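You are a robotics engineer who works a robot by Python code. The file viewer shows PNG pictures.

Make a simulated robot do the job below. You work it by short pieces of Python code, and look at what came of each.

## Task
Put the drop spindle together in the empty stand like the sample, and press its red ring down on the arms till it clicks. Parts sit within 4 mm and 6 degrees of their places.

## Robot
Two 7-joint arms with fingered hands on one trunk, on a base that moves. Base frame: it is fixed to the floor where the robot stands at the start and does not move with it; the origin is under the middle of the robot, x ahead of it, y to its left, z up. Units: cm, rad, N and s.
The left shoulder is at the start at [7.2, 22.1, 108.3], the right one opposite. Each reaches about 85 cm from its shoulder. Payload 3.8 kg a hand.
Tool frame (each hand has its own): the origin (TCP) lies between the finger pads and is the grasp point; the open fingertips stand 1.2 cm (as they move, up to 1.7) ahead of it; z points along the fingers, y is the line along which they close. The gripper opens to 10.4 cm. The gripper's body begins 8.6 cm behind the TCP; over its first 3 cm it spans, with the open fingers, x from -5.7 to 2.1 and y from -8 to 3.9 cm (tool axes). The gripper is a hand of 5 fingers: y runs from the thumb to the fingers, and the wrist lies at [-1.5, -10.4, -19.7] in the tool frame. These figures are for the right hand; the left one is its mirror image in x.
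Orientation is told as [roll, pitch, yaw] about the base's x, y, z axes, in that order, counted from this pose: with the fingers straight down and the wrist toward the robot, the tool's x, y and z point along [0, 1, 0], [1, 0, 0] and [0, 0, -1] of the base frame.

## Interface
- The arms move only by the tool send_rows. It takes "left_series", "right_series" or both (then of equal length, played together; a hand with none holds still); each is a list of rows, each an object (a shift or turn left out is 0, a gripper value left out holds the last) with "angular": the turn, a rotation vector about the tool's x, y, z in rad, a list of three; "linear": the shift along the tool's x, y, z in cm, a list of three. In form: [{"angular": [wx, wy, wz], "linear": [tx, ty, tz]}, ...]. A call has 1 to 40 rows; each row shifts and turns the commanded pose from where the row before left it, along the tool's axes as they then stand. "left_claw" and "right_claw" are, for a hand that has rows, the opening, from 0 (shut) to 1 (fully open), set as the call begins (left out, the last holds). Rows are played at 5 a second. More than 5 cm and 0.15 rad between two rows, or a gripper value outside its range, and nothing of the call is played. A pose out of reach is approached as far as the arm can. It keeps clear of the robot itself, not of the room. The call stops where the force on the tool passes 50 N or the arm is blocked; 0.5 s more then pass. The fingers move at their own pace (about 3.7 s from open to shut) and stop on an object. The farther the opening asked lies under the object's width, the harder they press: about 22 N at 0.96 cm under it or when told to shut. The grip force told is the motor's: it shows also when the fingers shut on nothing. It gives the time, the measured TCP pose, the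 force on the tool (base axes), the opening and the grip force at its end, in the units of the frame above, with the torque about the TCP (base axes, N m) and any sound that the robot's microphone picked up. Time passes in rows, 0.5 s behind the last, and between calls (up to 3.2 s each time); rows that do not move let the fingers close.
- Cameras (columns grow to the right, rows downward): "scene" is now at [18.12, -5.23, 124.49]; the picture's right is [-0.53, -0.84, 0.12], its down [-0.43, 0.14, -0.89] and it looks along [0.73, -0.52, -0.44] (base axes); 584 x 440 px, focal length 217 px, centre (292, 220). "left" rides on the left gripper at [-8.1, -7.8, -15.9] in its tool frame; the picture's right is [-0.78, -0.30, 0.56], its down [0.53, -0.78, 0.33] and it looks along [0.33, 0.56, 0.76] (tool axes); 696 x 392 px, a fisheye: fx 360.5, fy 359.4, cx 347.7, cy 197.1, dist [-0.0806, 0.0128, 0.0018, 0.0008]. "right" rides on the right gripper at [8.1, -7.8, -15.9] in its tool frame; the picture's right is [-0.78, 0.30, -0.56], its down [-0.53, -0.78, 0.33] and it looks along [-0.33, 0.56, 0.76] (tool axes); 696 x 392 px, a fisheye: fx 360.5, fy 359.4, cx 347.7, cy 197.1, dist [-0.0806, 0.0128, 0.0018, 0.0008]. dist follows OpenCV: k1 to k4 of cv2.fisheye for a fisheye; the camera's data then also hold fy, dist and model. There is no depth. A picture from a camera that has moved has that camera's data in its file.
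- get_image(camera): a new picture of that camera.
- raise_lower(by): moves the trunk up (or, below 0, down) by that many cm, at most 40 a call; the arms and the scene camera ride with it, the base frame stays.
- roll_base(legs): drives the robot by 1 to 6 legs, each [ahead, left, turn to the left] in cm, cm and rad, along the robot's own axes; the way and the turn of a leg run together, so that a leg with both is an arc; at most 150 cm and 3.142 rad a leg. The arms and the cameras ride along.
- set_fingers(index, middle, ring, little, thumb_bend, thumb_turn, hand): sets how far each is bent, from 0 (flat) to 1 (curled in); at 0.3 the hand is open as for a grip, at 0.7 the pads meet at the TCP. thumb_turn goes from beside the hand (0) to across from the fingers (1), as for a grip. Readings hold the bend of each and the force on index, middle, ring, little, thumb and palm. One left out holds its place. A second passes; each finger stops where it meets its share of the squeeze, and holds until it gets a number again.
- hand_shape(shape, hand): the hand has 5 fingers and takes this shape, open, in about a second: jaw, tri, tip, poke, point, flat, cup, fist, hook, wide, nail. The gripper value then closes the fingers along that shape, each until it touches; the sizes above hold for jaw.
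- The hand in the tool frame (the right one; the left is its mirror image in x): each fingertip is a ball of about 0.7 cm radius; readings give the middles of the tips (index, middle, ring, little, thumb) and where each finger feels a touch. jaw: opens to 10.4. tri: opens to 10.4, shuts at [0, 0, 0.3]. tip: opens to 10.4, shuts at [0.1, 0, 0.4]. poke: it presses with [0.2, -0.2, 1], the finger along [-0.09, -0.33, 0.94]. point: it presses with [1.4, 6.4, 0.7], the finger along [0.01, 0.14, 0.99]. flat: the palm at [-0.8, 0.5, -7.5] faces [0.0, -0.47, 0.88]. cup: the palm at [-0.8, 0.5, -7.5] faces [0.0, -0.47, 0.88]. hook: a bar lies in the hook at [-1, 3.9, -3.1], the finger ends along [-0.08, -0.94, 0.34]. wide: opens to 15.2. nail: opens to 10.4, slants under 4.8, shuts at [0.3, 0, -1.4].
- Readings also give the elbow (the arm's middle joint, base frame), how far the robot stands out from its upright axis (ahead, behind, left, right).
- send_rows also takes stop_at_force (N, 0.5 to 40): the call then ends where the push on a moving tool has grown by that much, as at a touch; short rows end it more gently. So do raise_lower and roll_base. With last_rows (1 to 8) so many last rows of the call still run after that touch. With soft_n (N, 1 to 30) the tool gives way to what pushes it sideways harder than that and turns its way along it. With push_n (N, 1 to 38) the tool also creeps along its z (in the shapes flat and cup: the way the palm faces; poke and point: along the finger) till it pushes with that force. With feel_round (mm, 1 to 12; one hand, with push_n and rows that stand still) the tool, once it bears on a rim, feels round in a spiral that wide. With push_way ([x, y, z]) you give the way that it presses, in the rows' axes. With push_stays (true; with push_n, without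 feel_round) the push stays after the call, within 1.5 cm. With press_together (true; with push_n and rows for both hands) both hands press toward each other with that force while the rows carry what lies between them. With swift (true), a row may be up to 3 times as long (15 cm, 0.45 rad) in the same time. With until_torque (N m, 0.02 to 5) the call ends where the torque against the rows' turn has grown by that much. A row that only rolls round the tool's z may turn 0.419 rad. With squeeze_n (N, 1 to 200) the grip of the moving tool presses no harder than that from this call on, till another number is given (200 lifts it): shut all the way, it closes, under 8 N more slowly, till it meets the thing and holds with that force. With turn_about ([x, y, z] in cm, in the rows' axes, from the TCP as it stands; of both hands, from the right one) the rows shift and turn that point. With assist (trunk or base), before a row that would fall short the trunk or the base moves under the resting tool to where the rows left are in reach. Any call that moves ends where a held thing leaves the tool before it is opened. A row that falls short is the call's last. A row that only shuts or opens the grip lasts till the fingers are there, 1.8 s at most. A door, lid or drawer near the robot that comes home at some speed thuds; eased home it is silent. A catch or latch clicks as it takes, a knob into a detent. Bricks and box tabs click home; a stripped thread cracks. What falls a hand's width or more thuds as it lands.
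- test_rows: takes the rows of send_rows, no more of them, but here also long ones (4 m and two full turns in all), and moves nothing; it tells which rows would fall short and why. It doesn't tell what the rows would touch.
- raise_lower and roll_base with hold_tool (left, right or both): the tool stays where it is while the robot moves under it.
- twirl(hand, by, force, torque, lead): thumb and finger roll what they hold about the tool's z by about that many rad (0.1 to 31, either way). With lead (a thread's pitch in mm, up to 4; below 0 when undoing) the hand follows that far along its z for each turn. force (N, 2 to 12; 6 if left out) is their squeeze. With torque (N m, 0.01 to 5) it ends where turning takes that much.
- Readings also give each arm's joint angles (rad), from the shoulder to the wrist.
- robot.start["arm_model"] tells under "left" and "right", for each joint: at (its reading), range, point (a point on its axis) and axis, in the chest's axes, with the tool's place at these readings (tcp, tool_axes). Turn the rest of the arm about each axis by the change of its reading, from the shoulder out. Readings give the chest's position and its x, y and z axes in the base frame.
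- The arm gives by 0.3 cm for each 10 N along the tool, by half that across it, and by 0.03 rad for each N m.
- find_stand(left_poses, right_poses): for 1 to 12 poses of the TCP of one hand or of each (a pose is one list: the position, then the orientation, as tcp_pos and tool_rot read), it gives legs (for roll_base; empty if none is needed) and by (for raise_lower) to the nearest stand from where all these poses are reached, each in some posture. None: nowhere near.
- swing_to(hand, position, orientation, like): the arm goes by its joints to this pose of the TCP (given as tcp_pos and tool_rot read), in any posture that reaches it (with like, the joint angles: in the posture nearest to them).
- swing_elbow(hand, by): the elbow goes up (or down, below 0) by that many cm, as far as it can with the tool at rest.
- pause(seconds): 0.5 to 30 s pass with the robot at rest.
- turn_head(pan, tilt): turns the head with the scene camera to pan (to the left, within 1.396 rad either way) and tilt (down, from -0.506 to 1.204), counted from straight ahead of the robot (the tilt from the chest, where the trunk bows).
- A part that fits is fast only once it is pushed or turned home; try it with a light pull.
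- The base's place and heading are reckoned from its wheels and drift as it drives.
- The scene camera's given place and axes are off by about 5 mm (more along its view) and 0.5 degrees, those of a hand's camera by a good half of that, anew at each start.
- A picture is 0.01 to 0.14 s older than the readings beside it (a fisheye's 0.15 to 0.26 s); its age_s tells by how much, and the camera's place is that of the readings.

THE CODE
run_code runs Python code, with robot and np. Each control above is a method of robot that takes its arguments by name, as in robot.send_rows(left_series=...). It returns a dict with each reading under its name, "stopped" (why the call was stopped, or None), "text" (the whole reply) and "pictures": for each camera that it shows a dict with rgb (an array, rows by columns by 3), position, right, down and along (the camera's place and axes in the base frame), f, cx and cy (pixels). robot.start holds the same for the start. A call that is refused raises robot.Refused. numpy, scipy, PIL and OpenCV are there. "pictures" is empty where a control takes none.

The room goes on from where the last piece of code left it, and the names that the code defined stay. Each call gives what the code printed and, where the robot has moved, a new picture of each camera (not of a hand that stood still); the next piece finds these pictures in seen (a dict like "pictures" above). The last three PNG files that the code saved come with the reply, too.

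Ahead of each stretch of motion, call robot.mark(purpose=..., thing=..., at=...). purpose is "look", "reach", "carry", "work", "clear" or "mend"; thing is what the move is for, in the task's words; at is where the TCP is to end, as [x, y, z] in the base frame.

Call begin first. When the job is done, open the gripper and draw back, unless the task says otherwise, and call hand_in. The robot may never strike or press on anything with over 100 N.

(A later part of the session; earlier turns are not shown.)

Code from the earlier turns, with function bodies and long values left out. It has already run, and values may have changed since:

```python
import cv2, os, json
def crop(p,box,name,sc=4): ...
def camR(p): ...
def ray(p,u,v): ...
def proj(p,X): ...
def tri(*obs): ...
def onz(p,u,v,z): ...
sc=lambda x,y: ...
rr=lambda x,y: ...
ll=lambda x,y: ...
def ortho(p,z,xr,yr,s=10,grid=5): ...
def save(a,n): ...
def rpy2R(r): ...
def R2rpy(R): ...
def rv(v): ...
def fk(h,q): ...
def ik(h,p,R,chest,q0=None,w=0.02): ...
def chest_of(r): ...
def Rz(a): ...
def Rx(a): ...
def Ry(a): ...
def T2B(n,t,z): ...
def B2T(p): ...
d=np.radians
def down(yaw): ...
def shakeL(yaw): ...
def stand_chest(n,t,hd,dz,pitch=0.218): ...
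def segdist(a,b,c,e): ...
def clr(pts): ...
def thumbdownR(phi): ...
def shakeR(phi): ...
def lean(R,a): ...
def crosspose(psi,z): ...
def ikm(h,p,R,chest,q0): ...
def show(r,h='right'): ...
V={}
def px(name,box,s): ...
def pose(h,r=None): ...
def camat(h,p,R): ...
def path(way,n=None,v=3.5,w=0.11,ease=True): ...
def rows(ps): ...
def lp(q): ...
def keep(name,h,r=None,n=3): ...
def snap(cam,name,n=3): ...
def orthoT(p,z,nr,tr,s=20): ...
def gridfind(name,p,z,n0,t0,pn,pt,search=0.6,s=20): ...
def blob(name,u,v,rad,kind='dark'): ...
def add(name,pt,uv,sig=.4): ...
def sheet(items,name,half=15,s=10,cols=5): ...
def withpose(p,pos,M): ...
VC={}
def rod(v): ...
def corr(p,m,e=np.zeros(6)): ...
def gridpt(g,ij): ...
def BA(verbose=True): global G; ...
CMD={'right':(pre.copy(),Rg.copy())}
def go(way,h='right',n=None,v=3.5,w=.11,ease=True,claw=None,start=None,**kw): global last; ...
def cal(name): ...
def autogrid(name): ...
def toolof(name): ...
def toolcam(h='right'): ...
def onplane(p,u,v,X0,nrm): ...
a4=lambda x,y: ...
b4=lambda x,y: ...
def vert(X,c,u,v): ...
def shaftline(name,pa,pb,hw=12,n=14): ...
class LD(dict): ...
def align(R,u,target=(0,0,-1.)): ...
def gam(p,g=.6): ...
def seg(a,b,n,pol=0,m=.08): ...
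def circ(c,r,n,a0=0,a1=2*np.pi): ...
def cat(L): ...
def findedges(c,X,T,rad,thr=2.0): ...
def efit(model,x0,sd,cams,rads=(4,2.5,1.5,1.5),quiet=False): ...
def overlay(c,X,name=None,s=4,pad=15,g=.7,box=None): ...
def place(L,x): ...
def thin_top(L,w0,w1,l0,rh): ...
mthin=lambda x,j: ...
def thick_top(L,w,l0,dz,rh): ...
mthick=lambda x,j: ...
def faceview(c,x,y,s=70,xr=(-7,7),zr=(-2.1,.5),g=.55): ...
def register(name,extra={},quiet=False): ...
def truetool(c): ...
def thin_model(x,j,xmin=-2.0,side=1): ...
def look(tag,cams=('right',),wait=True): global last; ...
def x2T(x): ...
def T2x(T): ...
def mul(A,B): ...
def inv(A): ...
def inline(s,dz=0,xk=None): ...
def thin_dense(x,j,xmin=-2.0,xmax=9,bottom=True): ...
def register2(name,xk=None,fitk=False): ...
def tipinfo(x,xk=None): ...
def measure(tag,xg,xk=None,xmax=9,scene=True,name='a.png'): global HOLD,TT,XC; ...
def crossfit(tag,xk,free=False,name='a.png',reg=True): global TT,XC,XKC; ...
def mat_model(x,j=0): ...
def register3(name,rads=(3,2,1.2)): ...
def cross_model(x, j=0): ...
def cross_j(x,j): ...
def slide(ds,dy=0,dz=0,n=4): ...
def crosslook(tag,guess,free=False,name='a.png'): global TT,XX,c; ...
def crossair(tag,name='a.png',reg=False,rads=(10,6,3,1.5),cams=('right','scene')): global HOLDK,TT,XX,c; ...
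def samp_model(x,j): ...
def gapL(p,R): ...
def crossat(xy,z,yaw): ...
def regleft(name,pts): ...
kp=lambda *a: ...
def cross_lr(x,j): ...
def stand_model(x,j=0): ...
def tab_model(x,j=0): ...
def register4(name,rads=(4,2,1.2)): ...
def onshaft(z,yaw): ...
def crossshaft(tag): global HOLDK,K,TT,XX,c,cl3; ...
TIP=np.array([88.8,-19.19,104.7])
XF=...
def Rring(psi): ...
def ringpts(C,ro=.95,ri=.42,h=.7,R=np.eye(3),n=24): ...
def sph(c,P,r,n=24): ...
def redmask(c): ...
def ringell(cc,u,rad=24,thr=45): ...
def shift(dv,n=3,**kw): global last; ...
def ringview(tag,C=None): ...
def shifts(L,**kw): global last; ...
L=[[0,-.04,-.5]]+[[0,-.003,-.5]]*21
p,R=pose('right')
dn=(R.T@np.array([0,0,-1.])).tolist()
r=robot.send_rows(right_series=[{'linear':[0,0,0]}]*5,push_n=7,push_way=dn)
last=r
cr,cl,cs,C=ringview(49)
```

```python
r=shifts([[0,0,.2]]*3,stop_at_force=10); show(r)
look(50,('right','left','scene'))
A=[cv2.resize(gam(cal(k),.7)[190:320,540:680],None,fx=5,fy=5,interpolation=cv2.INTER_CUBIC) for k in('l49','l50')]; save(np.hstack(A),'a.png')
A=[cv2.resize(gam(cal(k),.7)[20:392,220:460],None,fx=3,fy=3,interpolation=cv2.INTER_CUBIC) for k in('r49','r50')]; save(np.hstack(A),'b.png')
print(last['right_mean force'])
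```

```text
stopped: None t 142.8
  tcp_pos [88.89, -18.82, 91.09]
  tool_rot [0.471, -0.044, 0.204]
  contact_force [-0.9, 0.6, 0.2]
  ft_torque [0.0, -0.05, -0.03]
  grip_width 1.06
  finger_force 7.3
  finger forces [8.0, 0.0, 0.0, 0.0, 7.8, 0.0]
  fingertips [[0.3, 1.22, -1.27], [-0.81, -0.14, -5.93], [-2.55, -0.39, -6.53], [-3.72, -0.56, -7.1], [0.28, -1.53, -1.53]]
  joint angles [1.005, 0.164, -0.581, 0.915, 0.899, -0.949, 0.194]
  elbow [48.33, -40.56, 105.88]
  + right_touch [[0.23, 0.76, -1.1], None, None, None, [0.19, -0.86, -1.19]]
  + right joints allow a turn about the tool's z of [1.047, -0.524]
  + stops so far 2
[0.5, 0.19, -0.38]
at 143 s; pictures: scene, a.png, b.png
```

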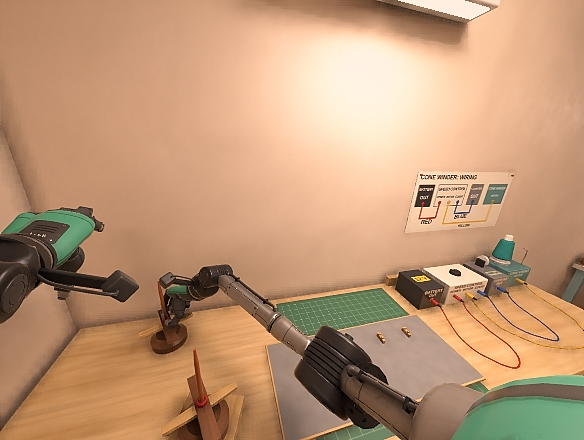

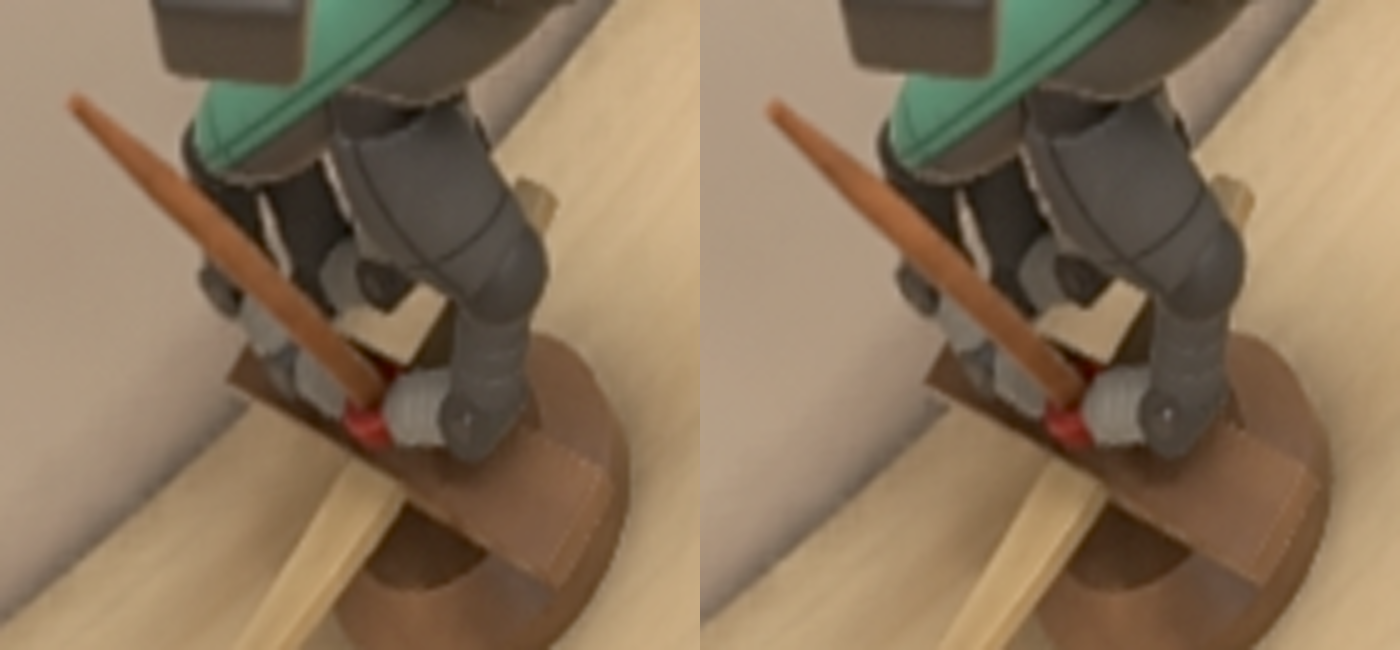

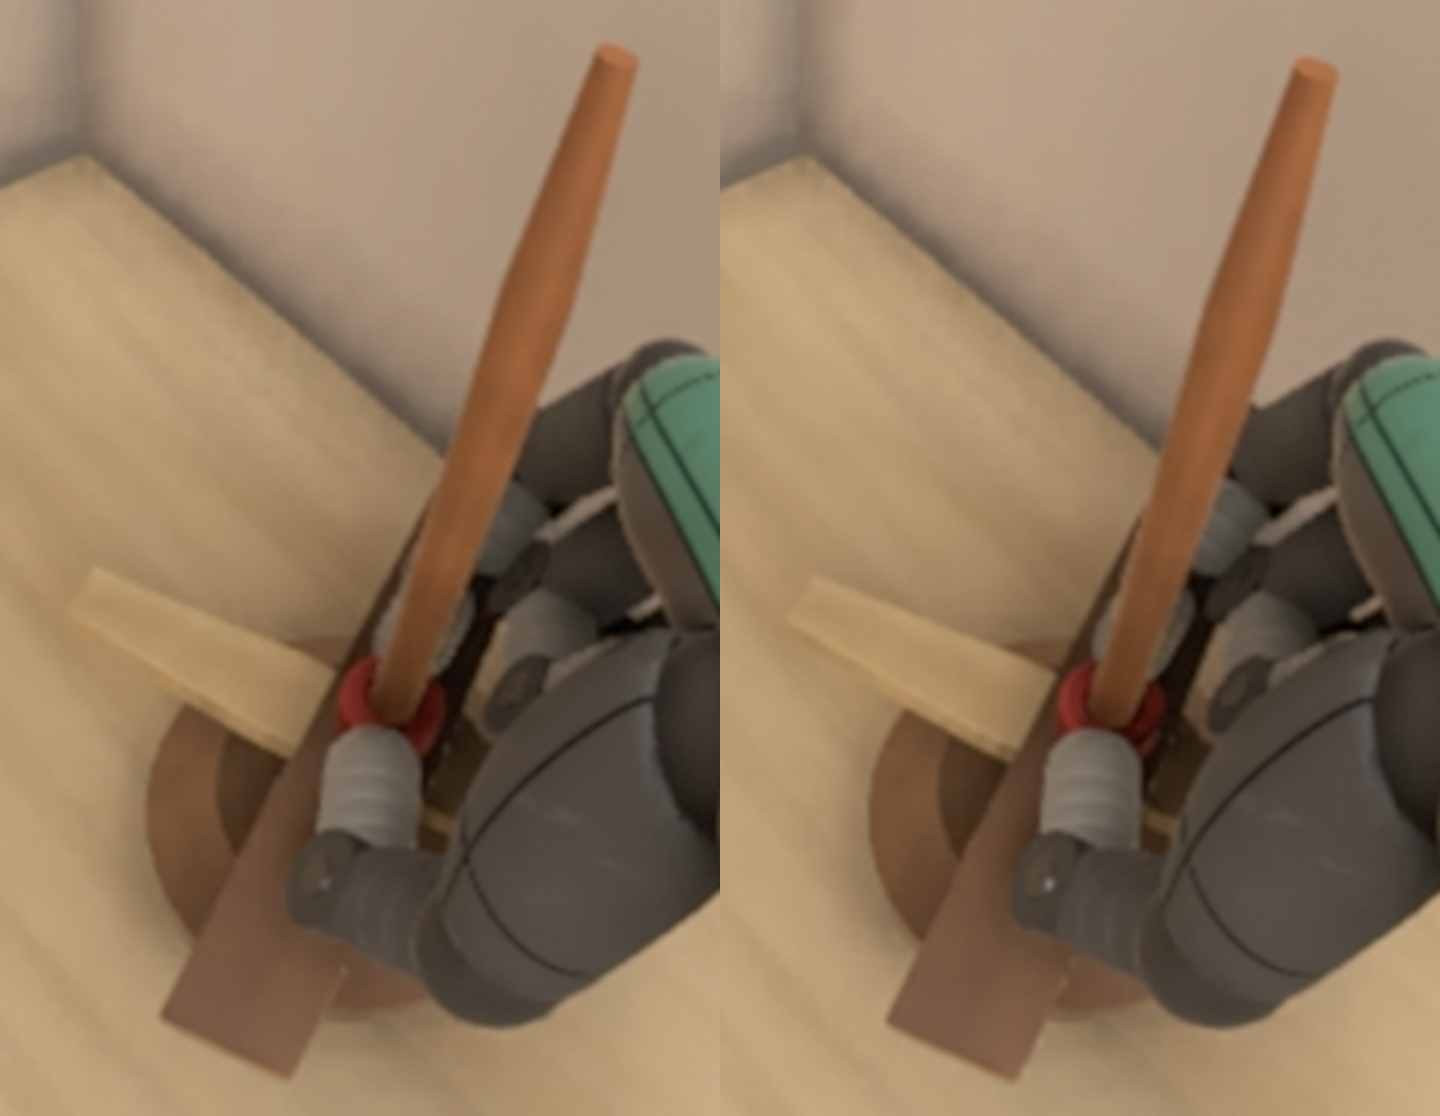

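```python
r=shifts([[0,0,.22]]*2,stop_at_force=3); show(r)
look(51,('right','left','scene'))
A=[cv2.resize(gam(cal(k),.7)[190:320,540:680],None,fx=5,fy=5,interpolation=cv2.INTER_CUBIC) for k in('l50','l51')]; save(np.hstack(A),'a.png')
A=[cv2.resize(gam(cal(k),.7)[20:392,220:460],None,fx=3,fy=3,interpolation=cv2.INTER_CUBIC) for k in('r50','r51')]; save(np.hstack(A),'b.png')
print(last['right_mean force'])
```

```text
stopped: None t 144.1
  tcp_pos [88.86, -18.74, 91.61]
  tool_rot [0.471, -0.048, 0.206]
  contact_force [0.2, 0.0, 0.6]
  ft_torque [-0.04, 0.0, 0.03]
  grip_width 1.07
  finger_force 7.2
  finger forces [8.1, 0.0, 0.0, 0.0, 8.0, 0.0]
  fingertips [[0.24, 1.18, -1.28], [-0.81, -0.14, -5.93], [-2.55, -0.39, -6.53], [-3.72, -0.56, -7.1], [0.28, -1.53, -1.53]]
  joint angles [1.009, 0.168, -0.579, 0.925, 0.897, -0.956, 0.199]
  elbow [48.38, -40.56, 105.69]
  + right_touch [[0.22, 0.71, -1.08], None, None, None, [0.12, -0.91, -1.2]]
  + right joints allow a turn about the tool's z of [1.047, -0.524]
  + stops so far 2
[0.1, -0.06, -0.93]
at 145 s; pictures: scene, right, a.png, b.png
```

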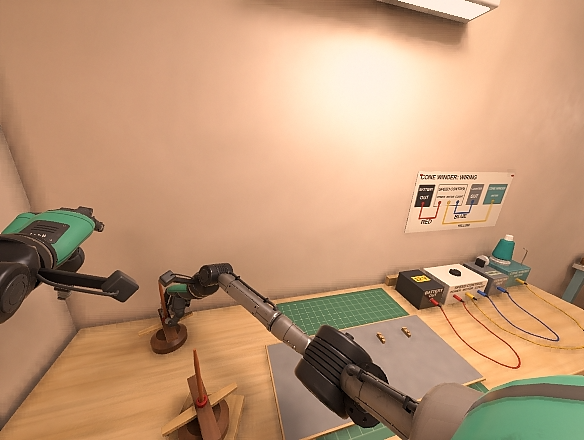

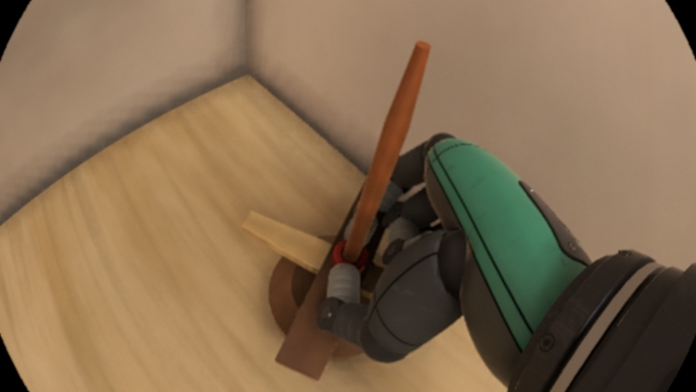

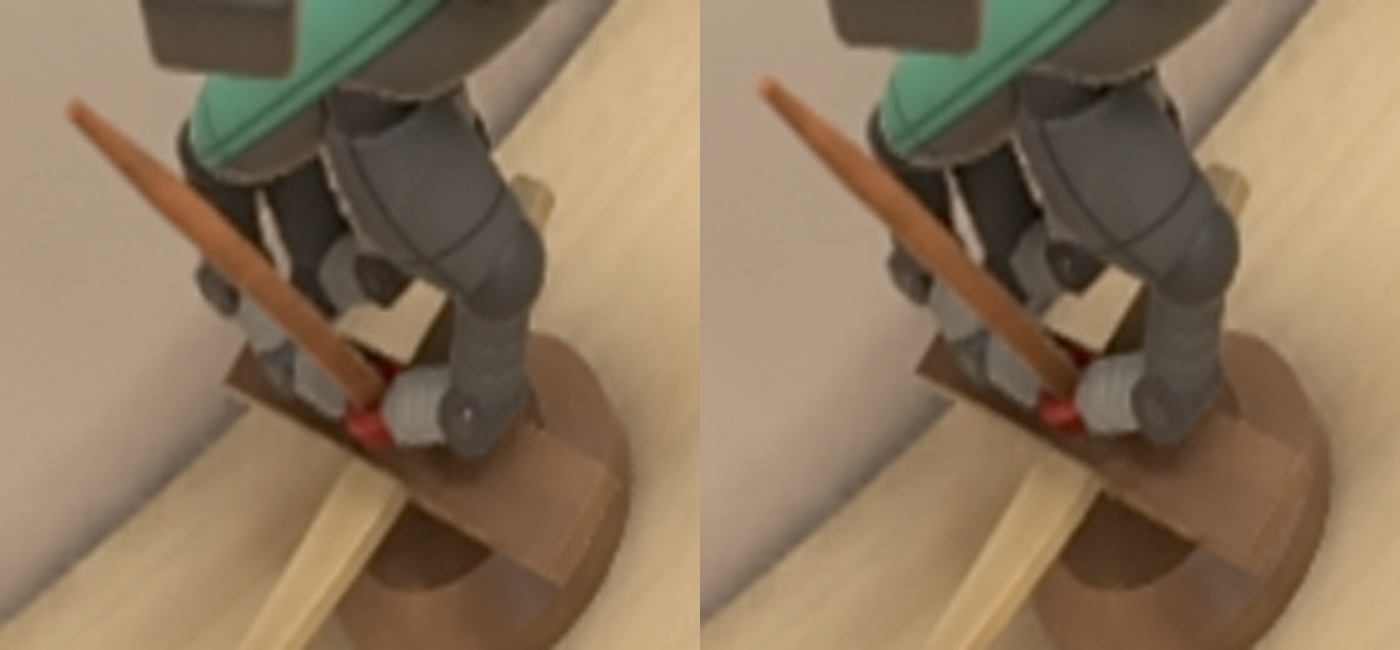

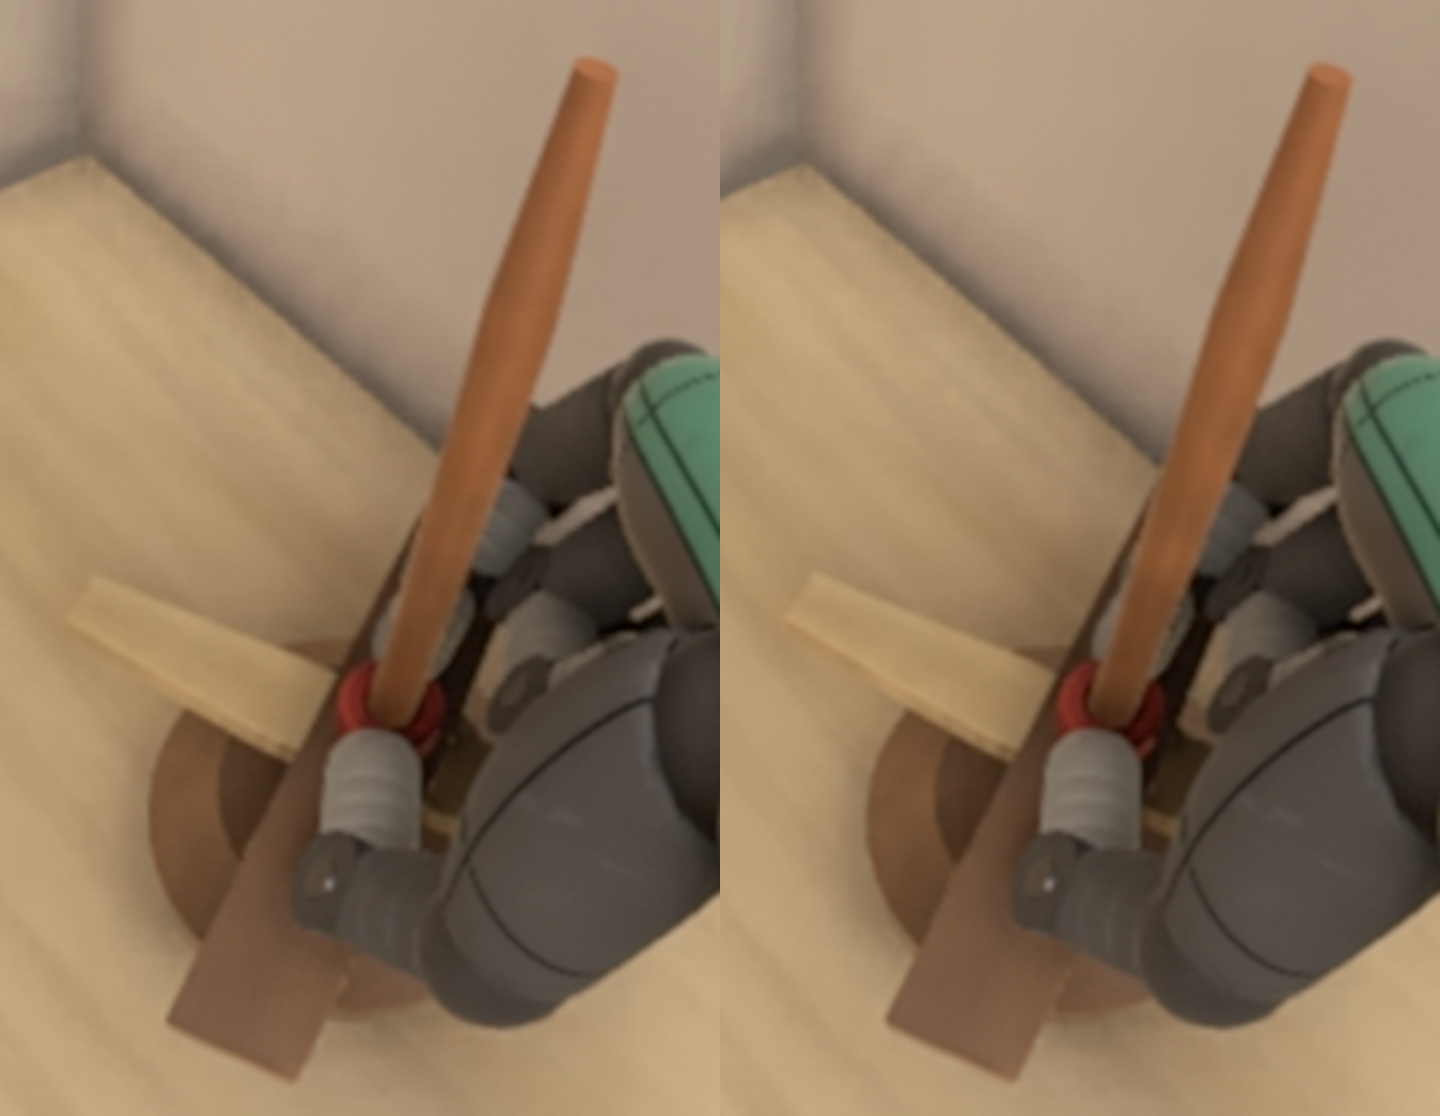

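```python
r=shifts([[0,0,-.25],[0,0,-.17],[0,0,-.1]],stop_at_force=2.5); show(r)
look(52,('left',),wait=False)
A=[cv2.resize(gam(cal(k),.7)[190:320,540:680],None,fx=5,fy=5,interpolation=cv2.INTER_CUBIC) for k in('l48','l52')]; save(np.hstack(A),'a.png')
p,R=pose('right'); rt=np.array([np.sin(.205),-np.cos(.205),0])
wayc=[(p+[0,0,.7],R),(p+rt*2.5+[0,0,2.2],R),(p+rt*9+[-2,0,5],R),(np.array([78,-39,101.]),R@Ry(d(-12)))]
psc=path([(p,R)]+wayc[1:],v=3.0)
print(np.array([a for a,b in psc]).round(1))
```

```text
stopped: None t 145.5
  tcp_pos [88.89, -18.86, 91.06]
  tool_rot [0.47, -0.046, 0.204]
  contact_force [-0.1, -0.3, -0.6]
  ft_torque [-0.01, -0.04, 0.01]
  grip_width 1.07
  finger_force 7.0
  finger forces [8.0, 0.0, 0.0, 0.0, 8.2, 0.0]
  fingertips [[0.24, 1.18, -1.28], [-0.81, -0.14, -5.93], [-2.55, -0.39, -6.53], [-3.72, -0.56, -7.1], [0.28, -1.53, -1.53]]
  joint angles [1.005, 0.164, -0.579, 0.911, 0.901, -0.948, 0.188]
  elbow [48.47, -40.6, 105.9]
  + right_touch [[0.31, 0.71, -1.03], None, None, None, [0.21, -0.9, -1.11]]
  + right joints allow a turn about the tool's z of [1.047, -0.524]
  + stops so far 2
[[ 88.9 -18.9  91.1]
 [ 89.1 -19.5  91.8]
 [ 89.4 -21.1  93.1]
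 [ 89.3 -23.7  94.5]
 [ 88.9 -26.5  95.6]
 [ 88.4 -28.9  96.6]
 [ 87.3 -31.2  97.6]
 [ 85.7 -33.3  98.5]
 [ 83.6 -35.4  99.4]
 [ 81.  -37.3 100.2]
 [ 79.  -38.5 100.8]
 [ 78.  -39.  101. ]]
at 146 s; pictures: scene, right, a.png
```

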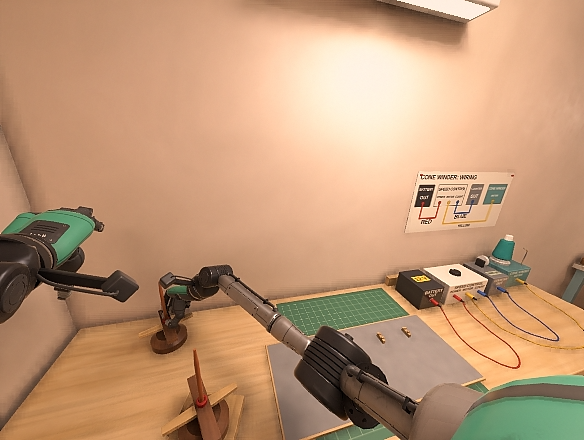

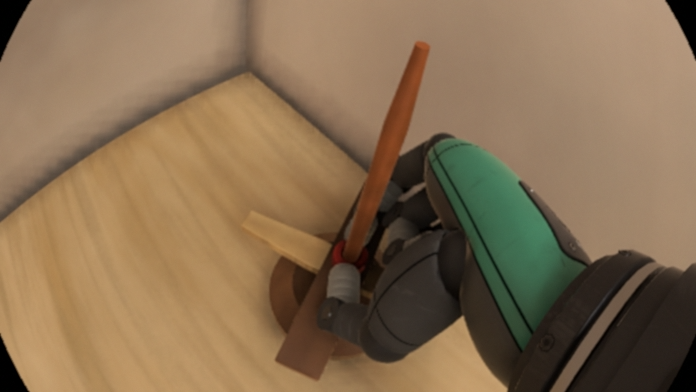

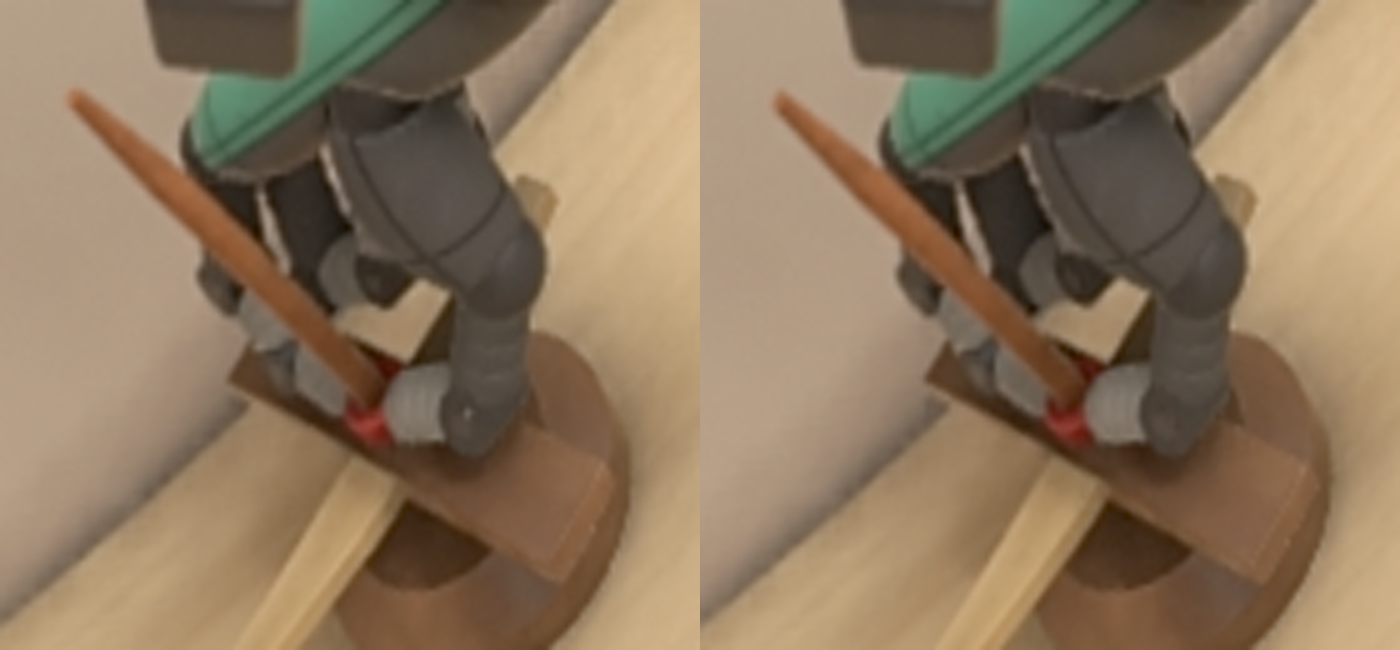

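```python
pend=np.array([85,-36,98.]); Rend=rpy2R([.2,-.04,.12])
robot.mark(purpose='clear',thing='red ring',at=pend.tolist())
p1=p+[0,0,.7]
psc=[(p,R),(p,R),(p,R),(p,R),(p+[0,0,.25],R)]+path([(p1,R),(p+rt*2.5+[0,0,2.4],R),(p+rt*8+[-1.5,0,4.5],R@Ry(d(-3))),(pend,Rend)],v=3.0)
r=robot.send_rows(right_series=rows(psc),right_claw=.4); last=r; show(r); CMD['right']=pose('right')
look(53,('right','left','scene'))
crop(gam(cal('l53'),.7),(530,180,690,340),'a.png',6)
u=proj(cal('r53'),np.array([[88.8,-19.2,92]]))[0].astype(int); print(u)
crop(gam(cal('r53'),.7),(max(0,u[0]-90),max(0,u[1]-140),u[0]+100,u[1]+100),'b.png',5)
```

```text
stopped: None t 149.8
  tcp_pos [85.2, -36.06, 98.21]
  tool_rot [0.205, -0.038, 0.12]
  contact_force [-1.0, 0.0, 0.7]
  ft_torque [-0.01, 0.0, 0.02]
  grip_width 4.17
  finger_force 0.1
  finger forces [0.0, 0.0, 0.0, 0.0, 0.0, 0.1]
  fingertips [[0.03, 2.79, -1.4], [-0.83, -0.32, -4.66], [-2.47, -0.63, -5.5], [-3.6, -0.92, -6.22], [0.16, -2.85, -1.52]]
  joint angles [0.927, 0.548, -0.513, 1.389, 0.82, -1.248, 0.295]
  elbow [44.66, -51.34, 106.37]
  + right joints allow a turn about the tool's z of [1.745, -1.222]
  + stops so far 2
[155 129]
at 150 s; pictures: scene, right, a.png, b.png
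```

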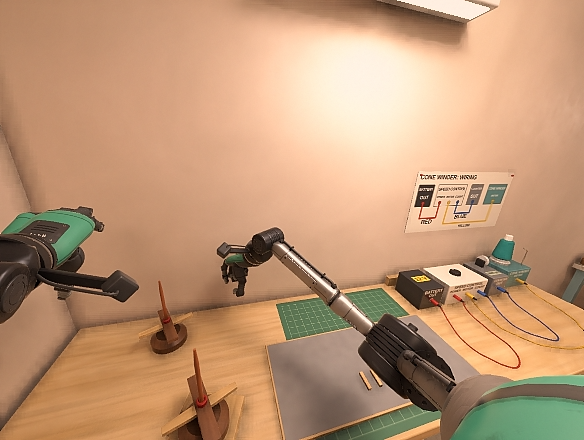

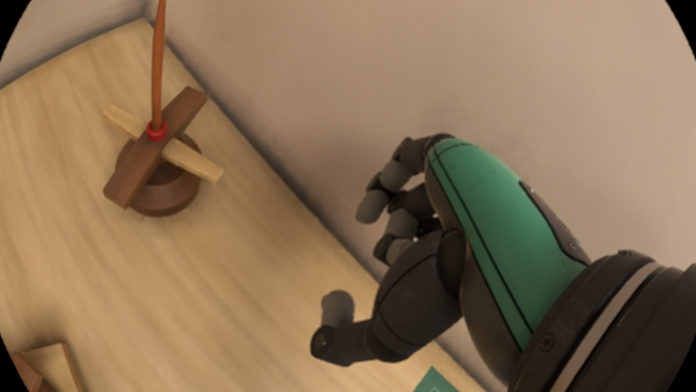

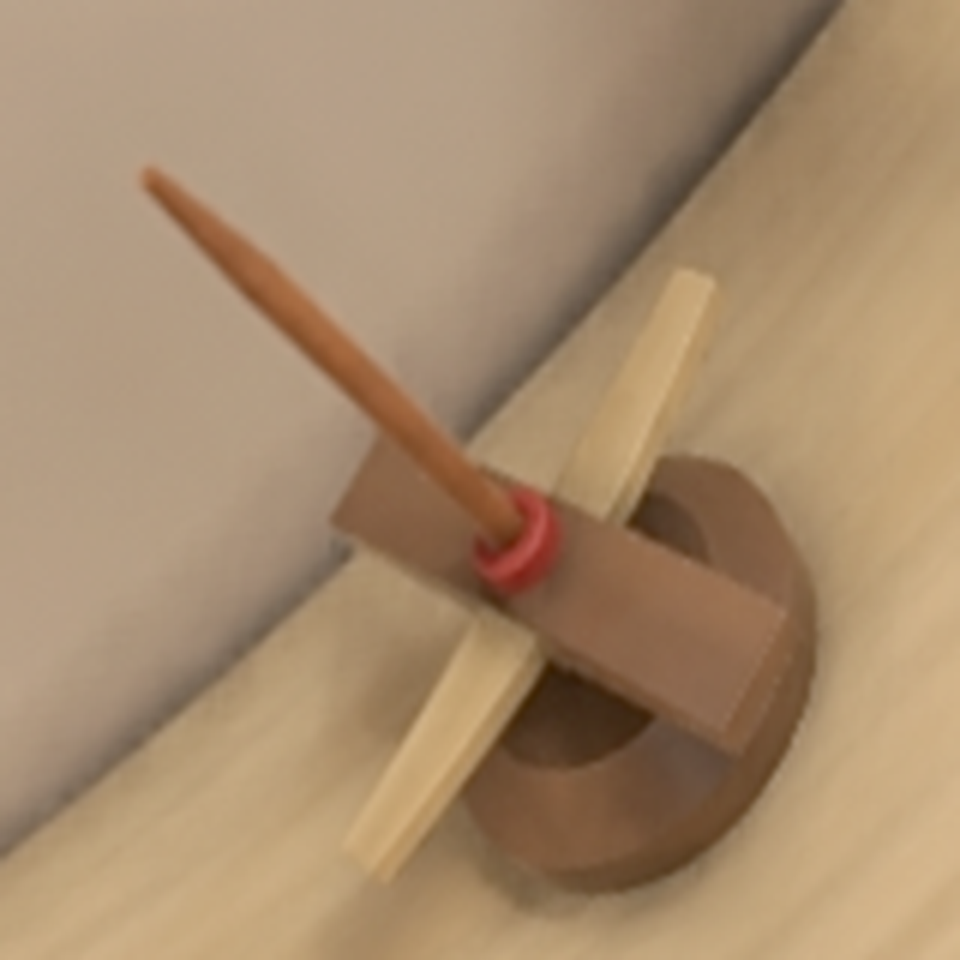

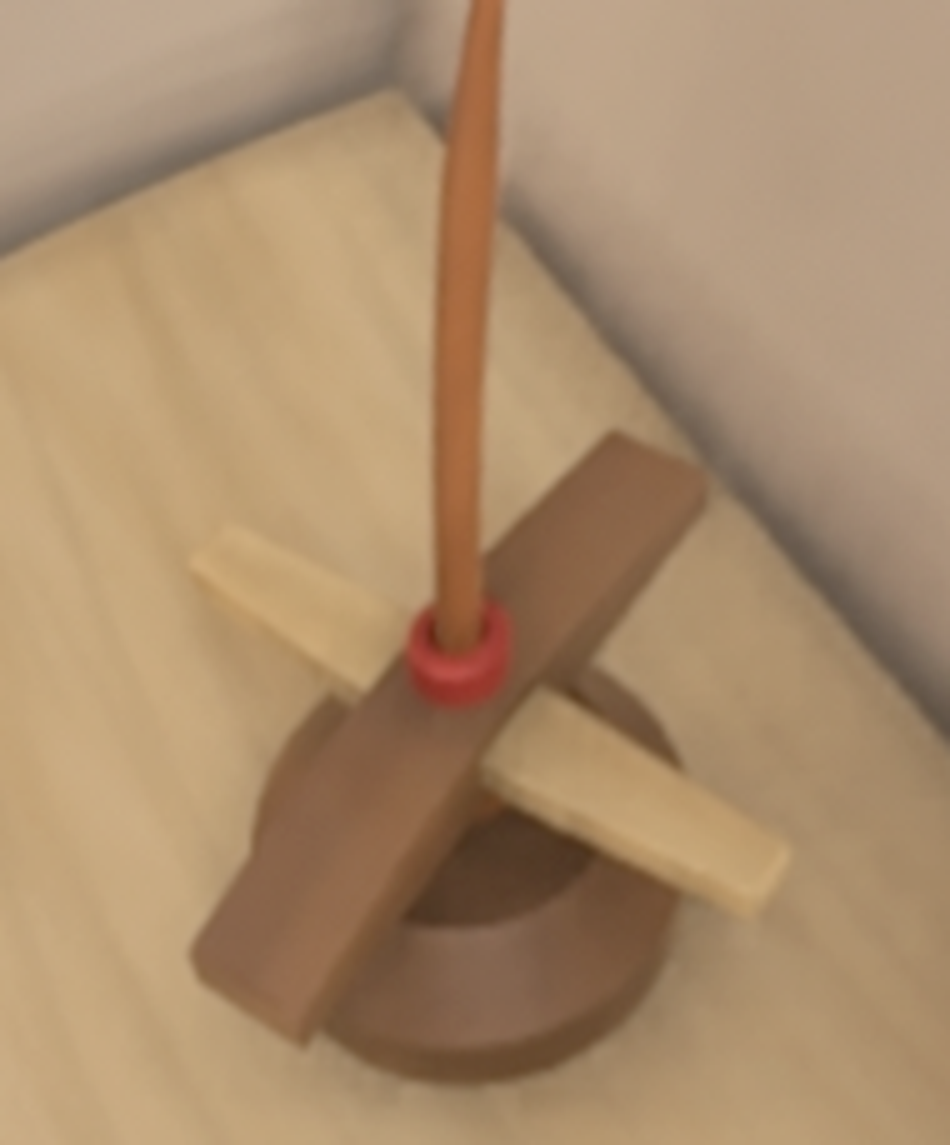

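```python
cr=register4('r53'); cl=register4('l53'); cs=cal('s53')
print('XF',np.round(XF,3))
XG=efit(lambda x,j=0:cross_model(x),XF,[.2,.2,.2,.04,.04,.04]+[.05]*(len(XF)-6),[cr,cl])
ur=proj(cr,np.array([[88.75,-19.2,92]]))[0]; ul=proj(cl,np.array([[88.75,-19.2,92]]))[0]
er=(65+460/5-.5,651/5-.5); el=(530+517/6-.5,180+541/6-.5)
Cr,res=tri((cr,*er),(cl,*el)); print('ring centre',Cr,res)
print('tip px now',(530+149/6-.5,180+176/6-.5),'upright',proj(cl,TIP[None]))
top=np.array(XG[:3])
X=np.vstack([ringpts([Cr[0],Cr[1],Cr[2]+.35],ro=.88,h=.7,n=20),cross_model(XG)[0],[TIP-[0,0,z] for z in range(0,13)]])
overlay(cr,X,'a.png',6,box=(90,0,240,220)); overlay(cl,X,'b.png',6,box=(530,180,690,340))
crop(V['s53'],(120,265,260,440),'c.png',6)
```

```text
reg r53 [-0.19  0.2   0.04] [-1.34 -7.45 -0.61]
reg l53 [ 0.01 -0.02 -0.01] [ 0.09 -0.28 -0.08]
XF [ 88.72 -19.18  91.66   0.12   0.     0.    -0.07   0.09   0.04  -0.02  -0.    -0.  ]
fit [88.772, -19.201, 91.671, 0.128, 0.002, 0.0, -0.09, 0.075, 0.014, -0.032, 0.012, -0.029] 
  sd [0.01, 0.005, 0.009, 0.001, 0.001, 0.006, 0.009, 0.019, 0.026, 0.003, 0.008, 0.005] med px 0.1 [211, 232]
ring centre [ 88.78 -19.2   92.24] [0.02, 0.02]
tip px now (554.3333333333334, 208.83333333333334) upright [[554.74 209.12]]
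at 150 s; pictures: a.png, b.png, c.png
```

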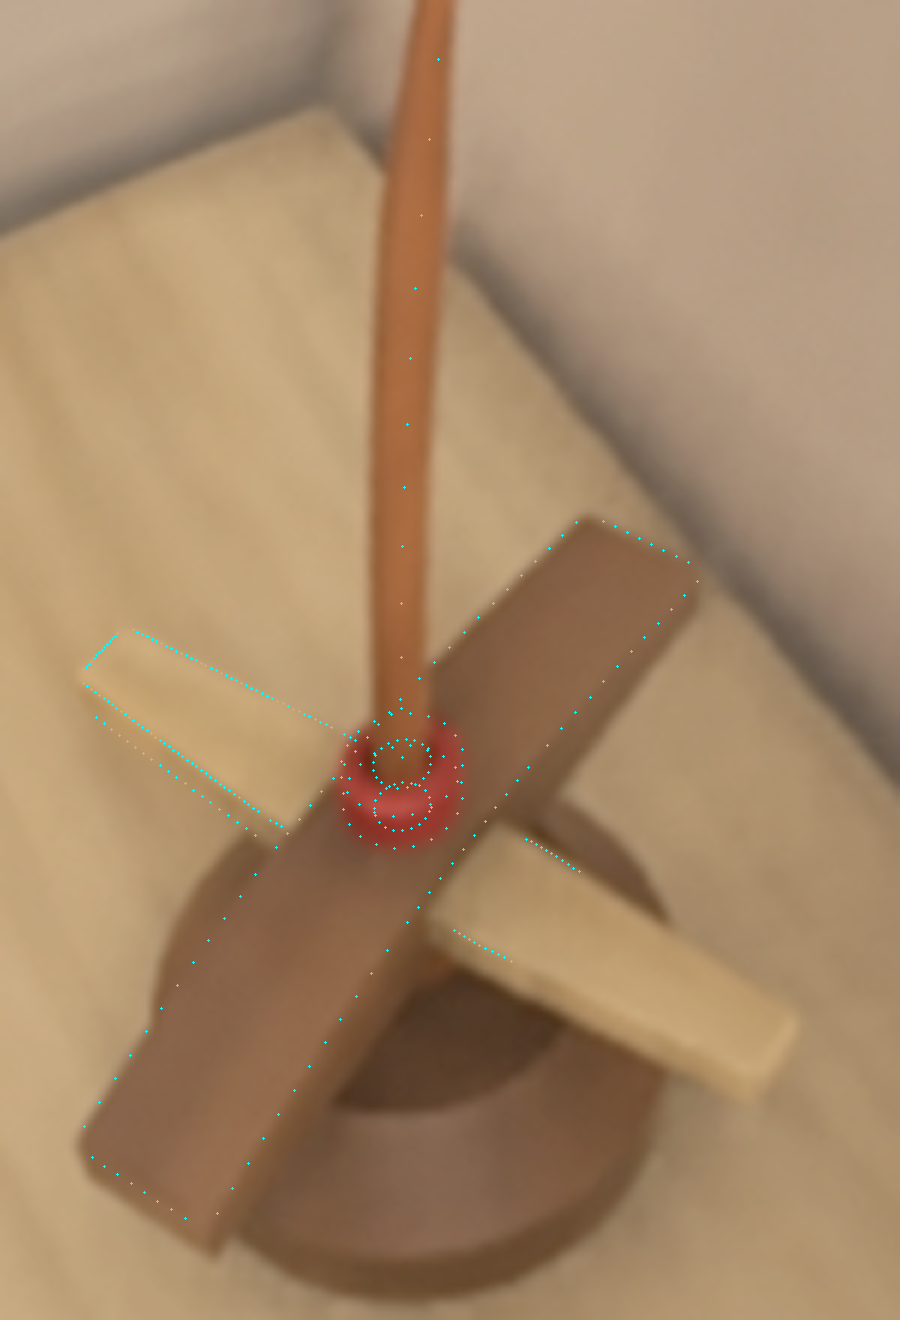

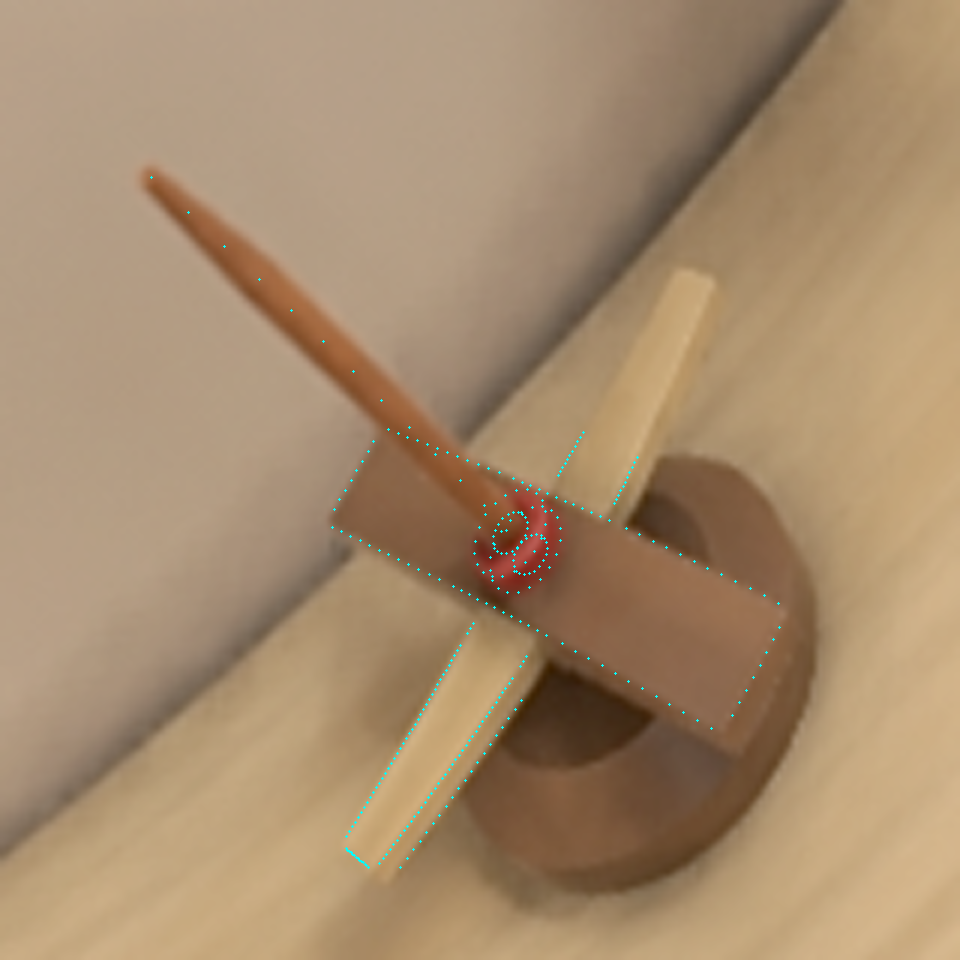

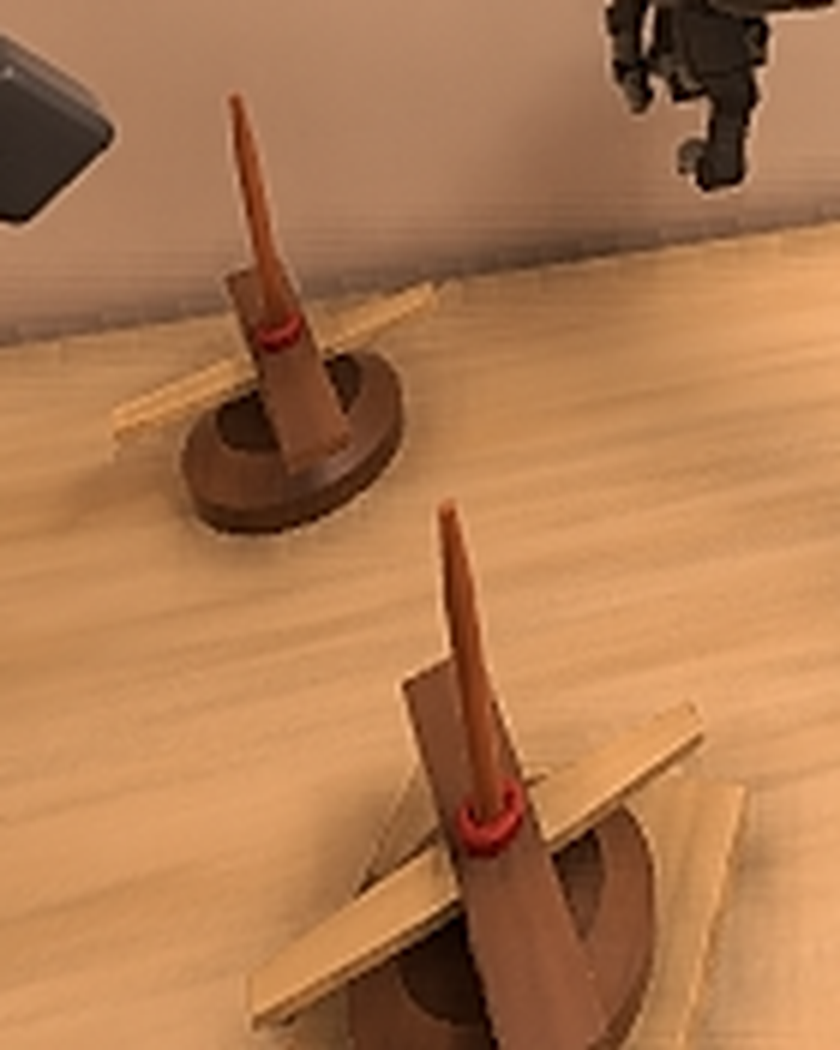

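```python
SR=np.array([61.8,-22.9,94.3]); it=[]
for k in V:
    c=cal(k); u=proj(c,SR[None])[0]; dd=SR-c['position']
    if c['cam']!='scene' and dd@c['along']>0 and 12<u[0]<684 and 10<u[1]<382 and np.linalg.norm(dd)<60:
        it.append((k,u,f'{np.linalg.norm(dd):.0f}'))
print([(a,b.round(),c_) for a,b,c_ in it])
sheet(it[:20],'a.png',half=24,s=6,cols=5)
```

```text
[('r1', array([ 38., 136.]), '58')]
at 150 s; pictures: a.png
```

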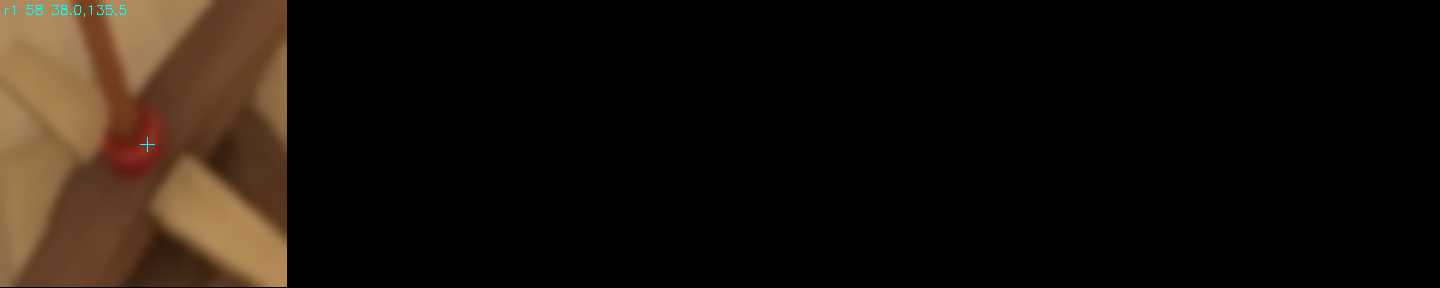

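```python
def redc(c,u,rad):
    im=c['rgb'].astype(float); q=im[...,0]/(im[...,1]+8); yy,xx=np.mgrid[:q.shape[0],:q.shape[1]]
    return q
def onaxis(c,u,xy):
    o,dv=ray(c,*u); t=((np.array(xy)-o[:2])@dv[:2])/(dv[:2]@dv[:2]); P=o+t*dv; return P[2],np.linalg.norm(P[:2]-xy)
ims=[]
for k in ('r1','s1','s53'):
    c=VC.get(k) or cal(k)
    x0=np.r_[61.8,-22.85,93.85,d(3.7),0,0,0,0,0,XG[9:]]
    xs=efit(lambda x,j=0:cross_model(x),x0,[.3,.3,.05,.03,.002,.002]+[.002]*6,[c],rads=(3,2,1.5,1.2))
    u=proj(c,xs[None,:3]+[0,0,.5])[0].astype(int); row=[]
    for h in (.4,.6):
        X=ringpts(xs[:3]+[0,0,h+.33],ro=.87,h=.66,n=14)
        row.append(overlay(c,np.vstack([X[:14],X[28:],cross_model(xs)[0]]),None,14,box=(u[0]-13,u[1]-13,u[0]+13,u[1]+13)))
    ims.append(np.vstack(row))
c=cs; xs=efit(lambda x,j=0:cross_model(x),XG,[.3,.3,.05,.03,.002,.002]+[.002]*6,[c],rads=(1.5,1.2)); u=proj(c,xs[None,:3]+[0,0,.5])[0].astype(int); row=[]
for h in (.4,.6):
    X=ringpts(xs[:3]+[0,0,h+.33],ro=.87,h=.66,n=14)
    row.append(overlay(c,np.vstack([X[:14],X[28:],cross_model(xs)[0]]),None,14,box=(u[0]-13,u[1]-13,u[0]+13,u[1]+13)))
ims.append(np.vstack(row)); save(np.hstack(ims),'a.png')
row=[]
for c in (cr,cl):
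    u=proj(c,Cr[None])[0].astype(int)
    X=ringpts(Cr+[0,0,.4],ro=.87,h=.8,n=20); row.append(overlay(c,np.vstack([X[:20],X[40:]]),None,20,box=(u[0]-17,u[1]-17,u[0]+17,u[1]+17)))
save(np.hstack(row),'b.png')
```

```text
fit [61.656, -23.329, 94.254, 0.084, 0.034, 0.0, 0.0, -0.001, 0.0, -0.032, 0.011, -0.029] 
  sd [0.03, 0.075, 0.122, 0.003, 0.006, 0.002, 0.002, 0.002, 0.002, 0.002, 0.002, 0.002] med px 0.16 [195]
fit [61.575, -22.884, 94.108, 0.062, 0.014, -0.001, -0.0, 0.0, -0.0, -0.004, 0.013, -0.028] 
  sd [0.054, 0.006, 0.083, 0.002, 0.005, 0.002, 0.002, 0.002, 0.002, 0.003, 0.002, 0.002] med px 0.1 [230]
fit [61.636, -22.921, 93.998, 0.064, 0.012, -0.001, 0.0, 0.0, -0.0, -0.007, 0.012, -0.028] 
  sd [0.053, 0.006, 0.083, 0.002, 0.005, 0.002, 0.002, 0.002, 0.002, 0.003, 0.002, 0.003] med px 0.1 [228]
fit [88.531, -19.245, 91.666, 0.119, 0.001, 0.0, -0.09, 0.075, 0.014, -0.032, 0.012, -0.029] 
  sd [0.057, 0.008, 0.047, 0.002, 0.002, 0.002, 0.002, 0.002, 0.002, 0.002, 0.002, 0.002] med px 0.11 [241]
at 150 s; pictures: a.png, b.png
```

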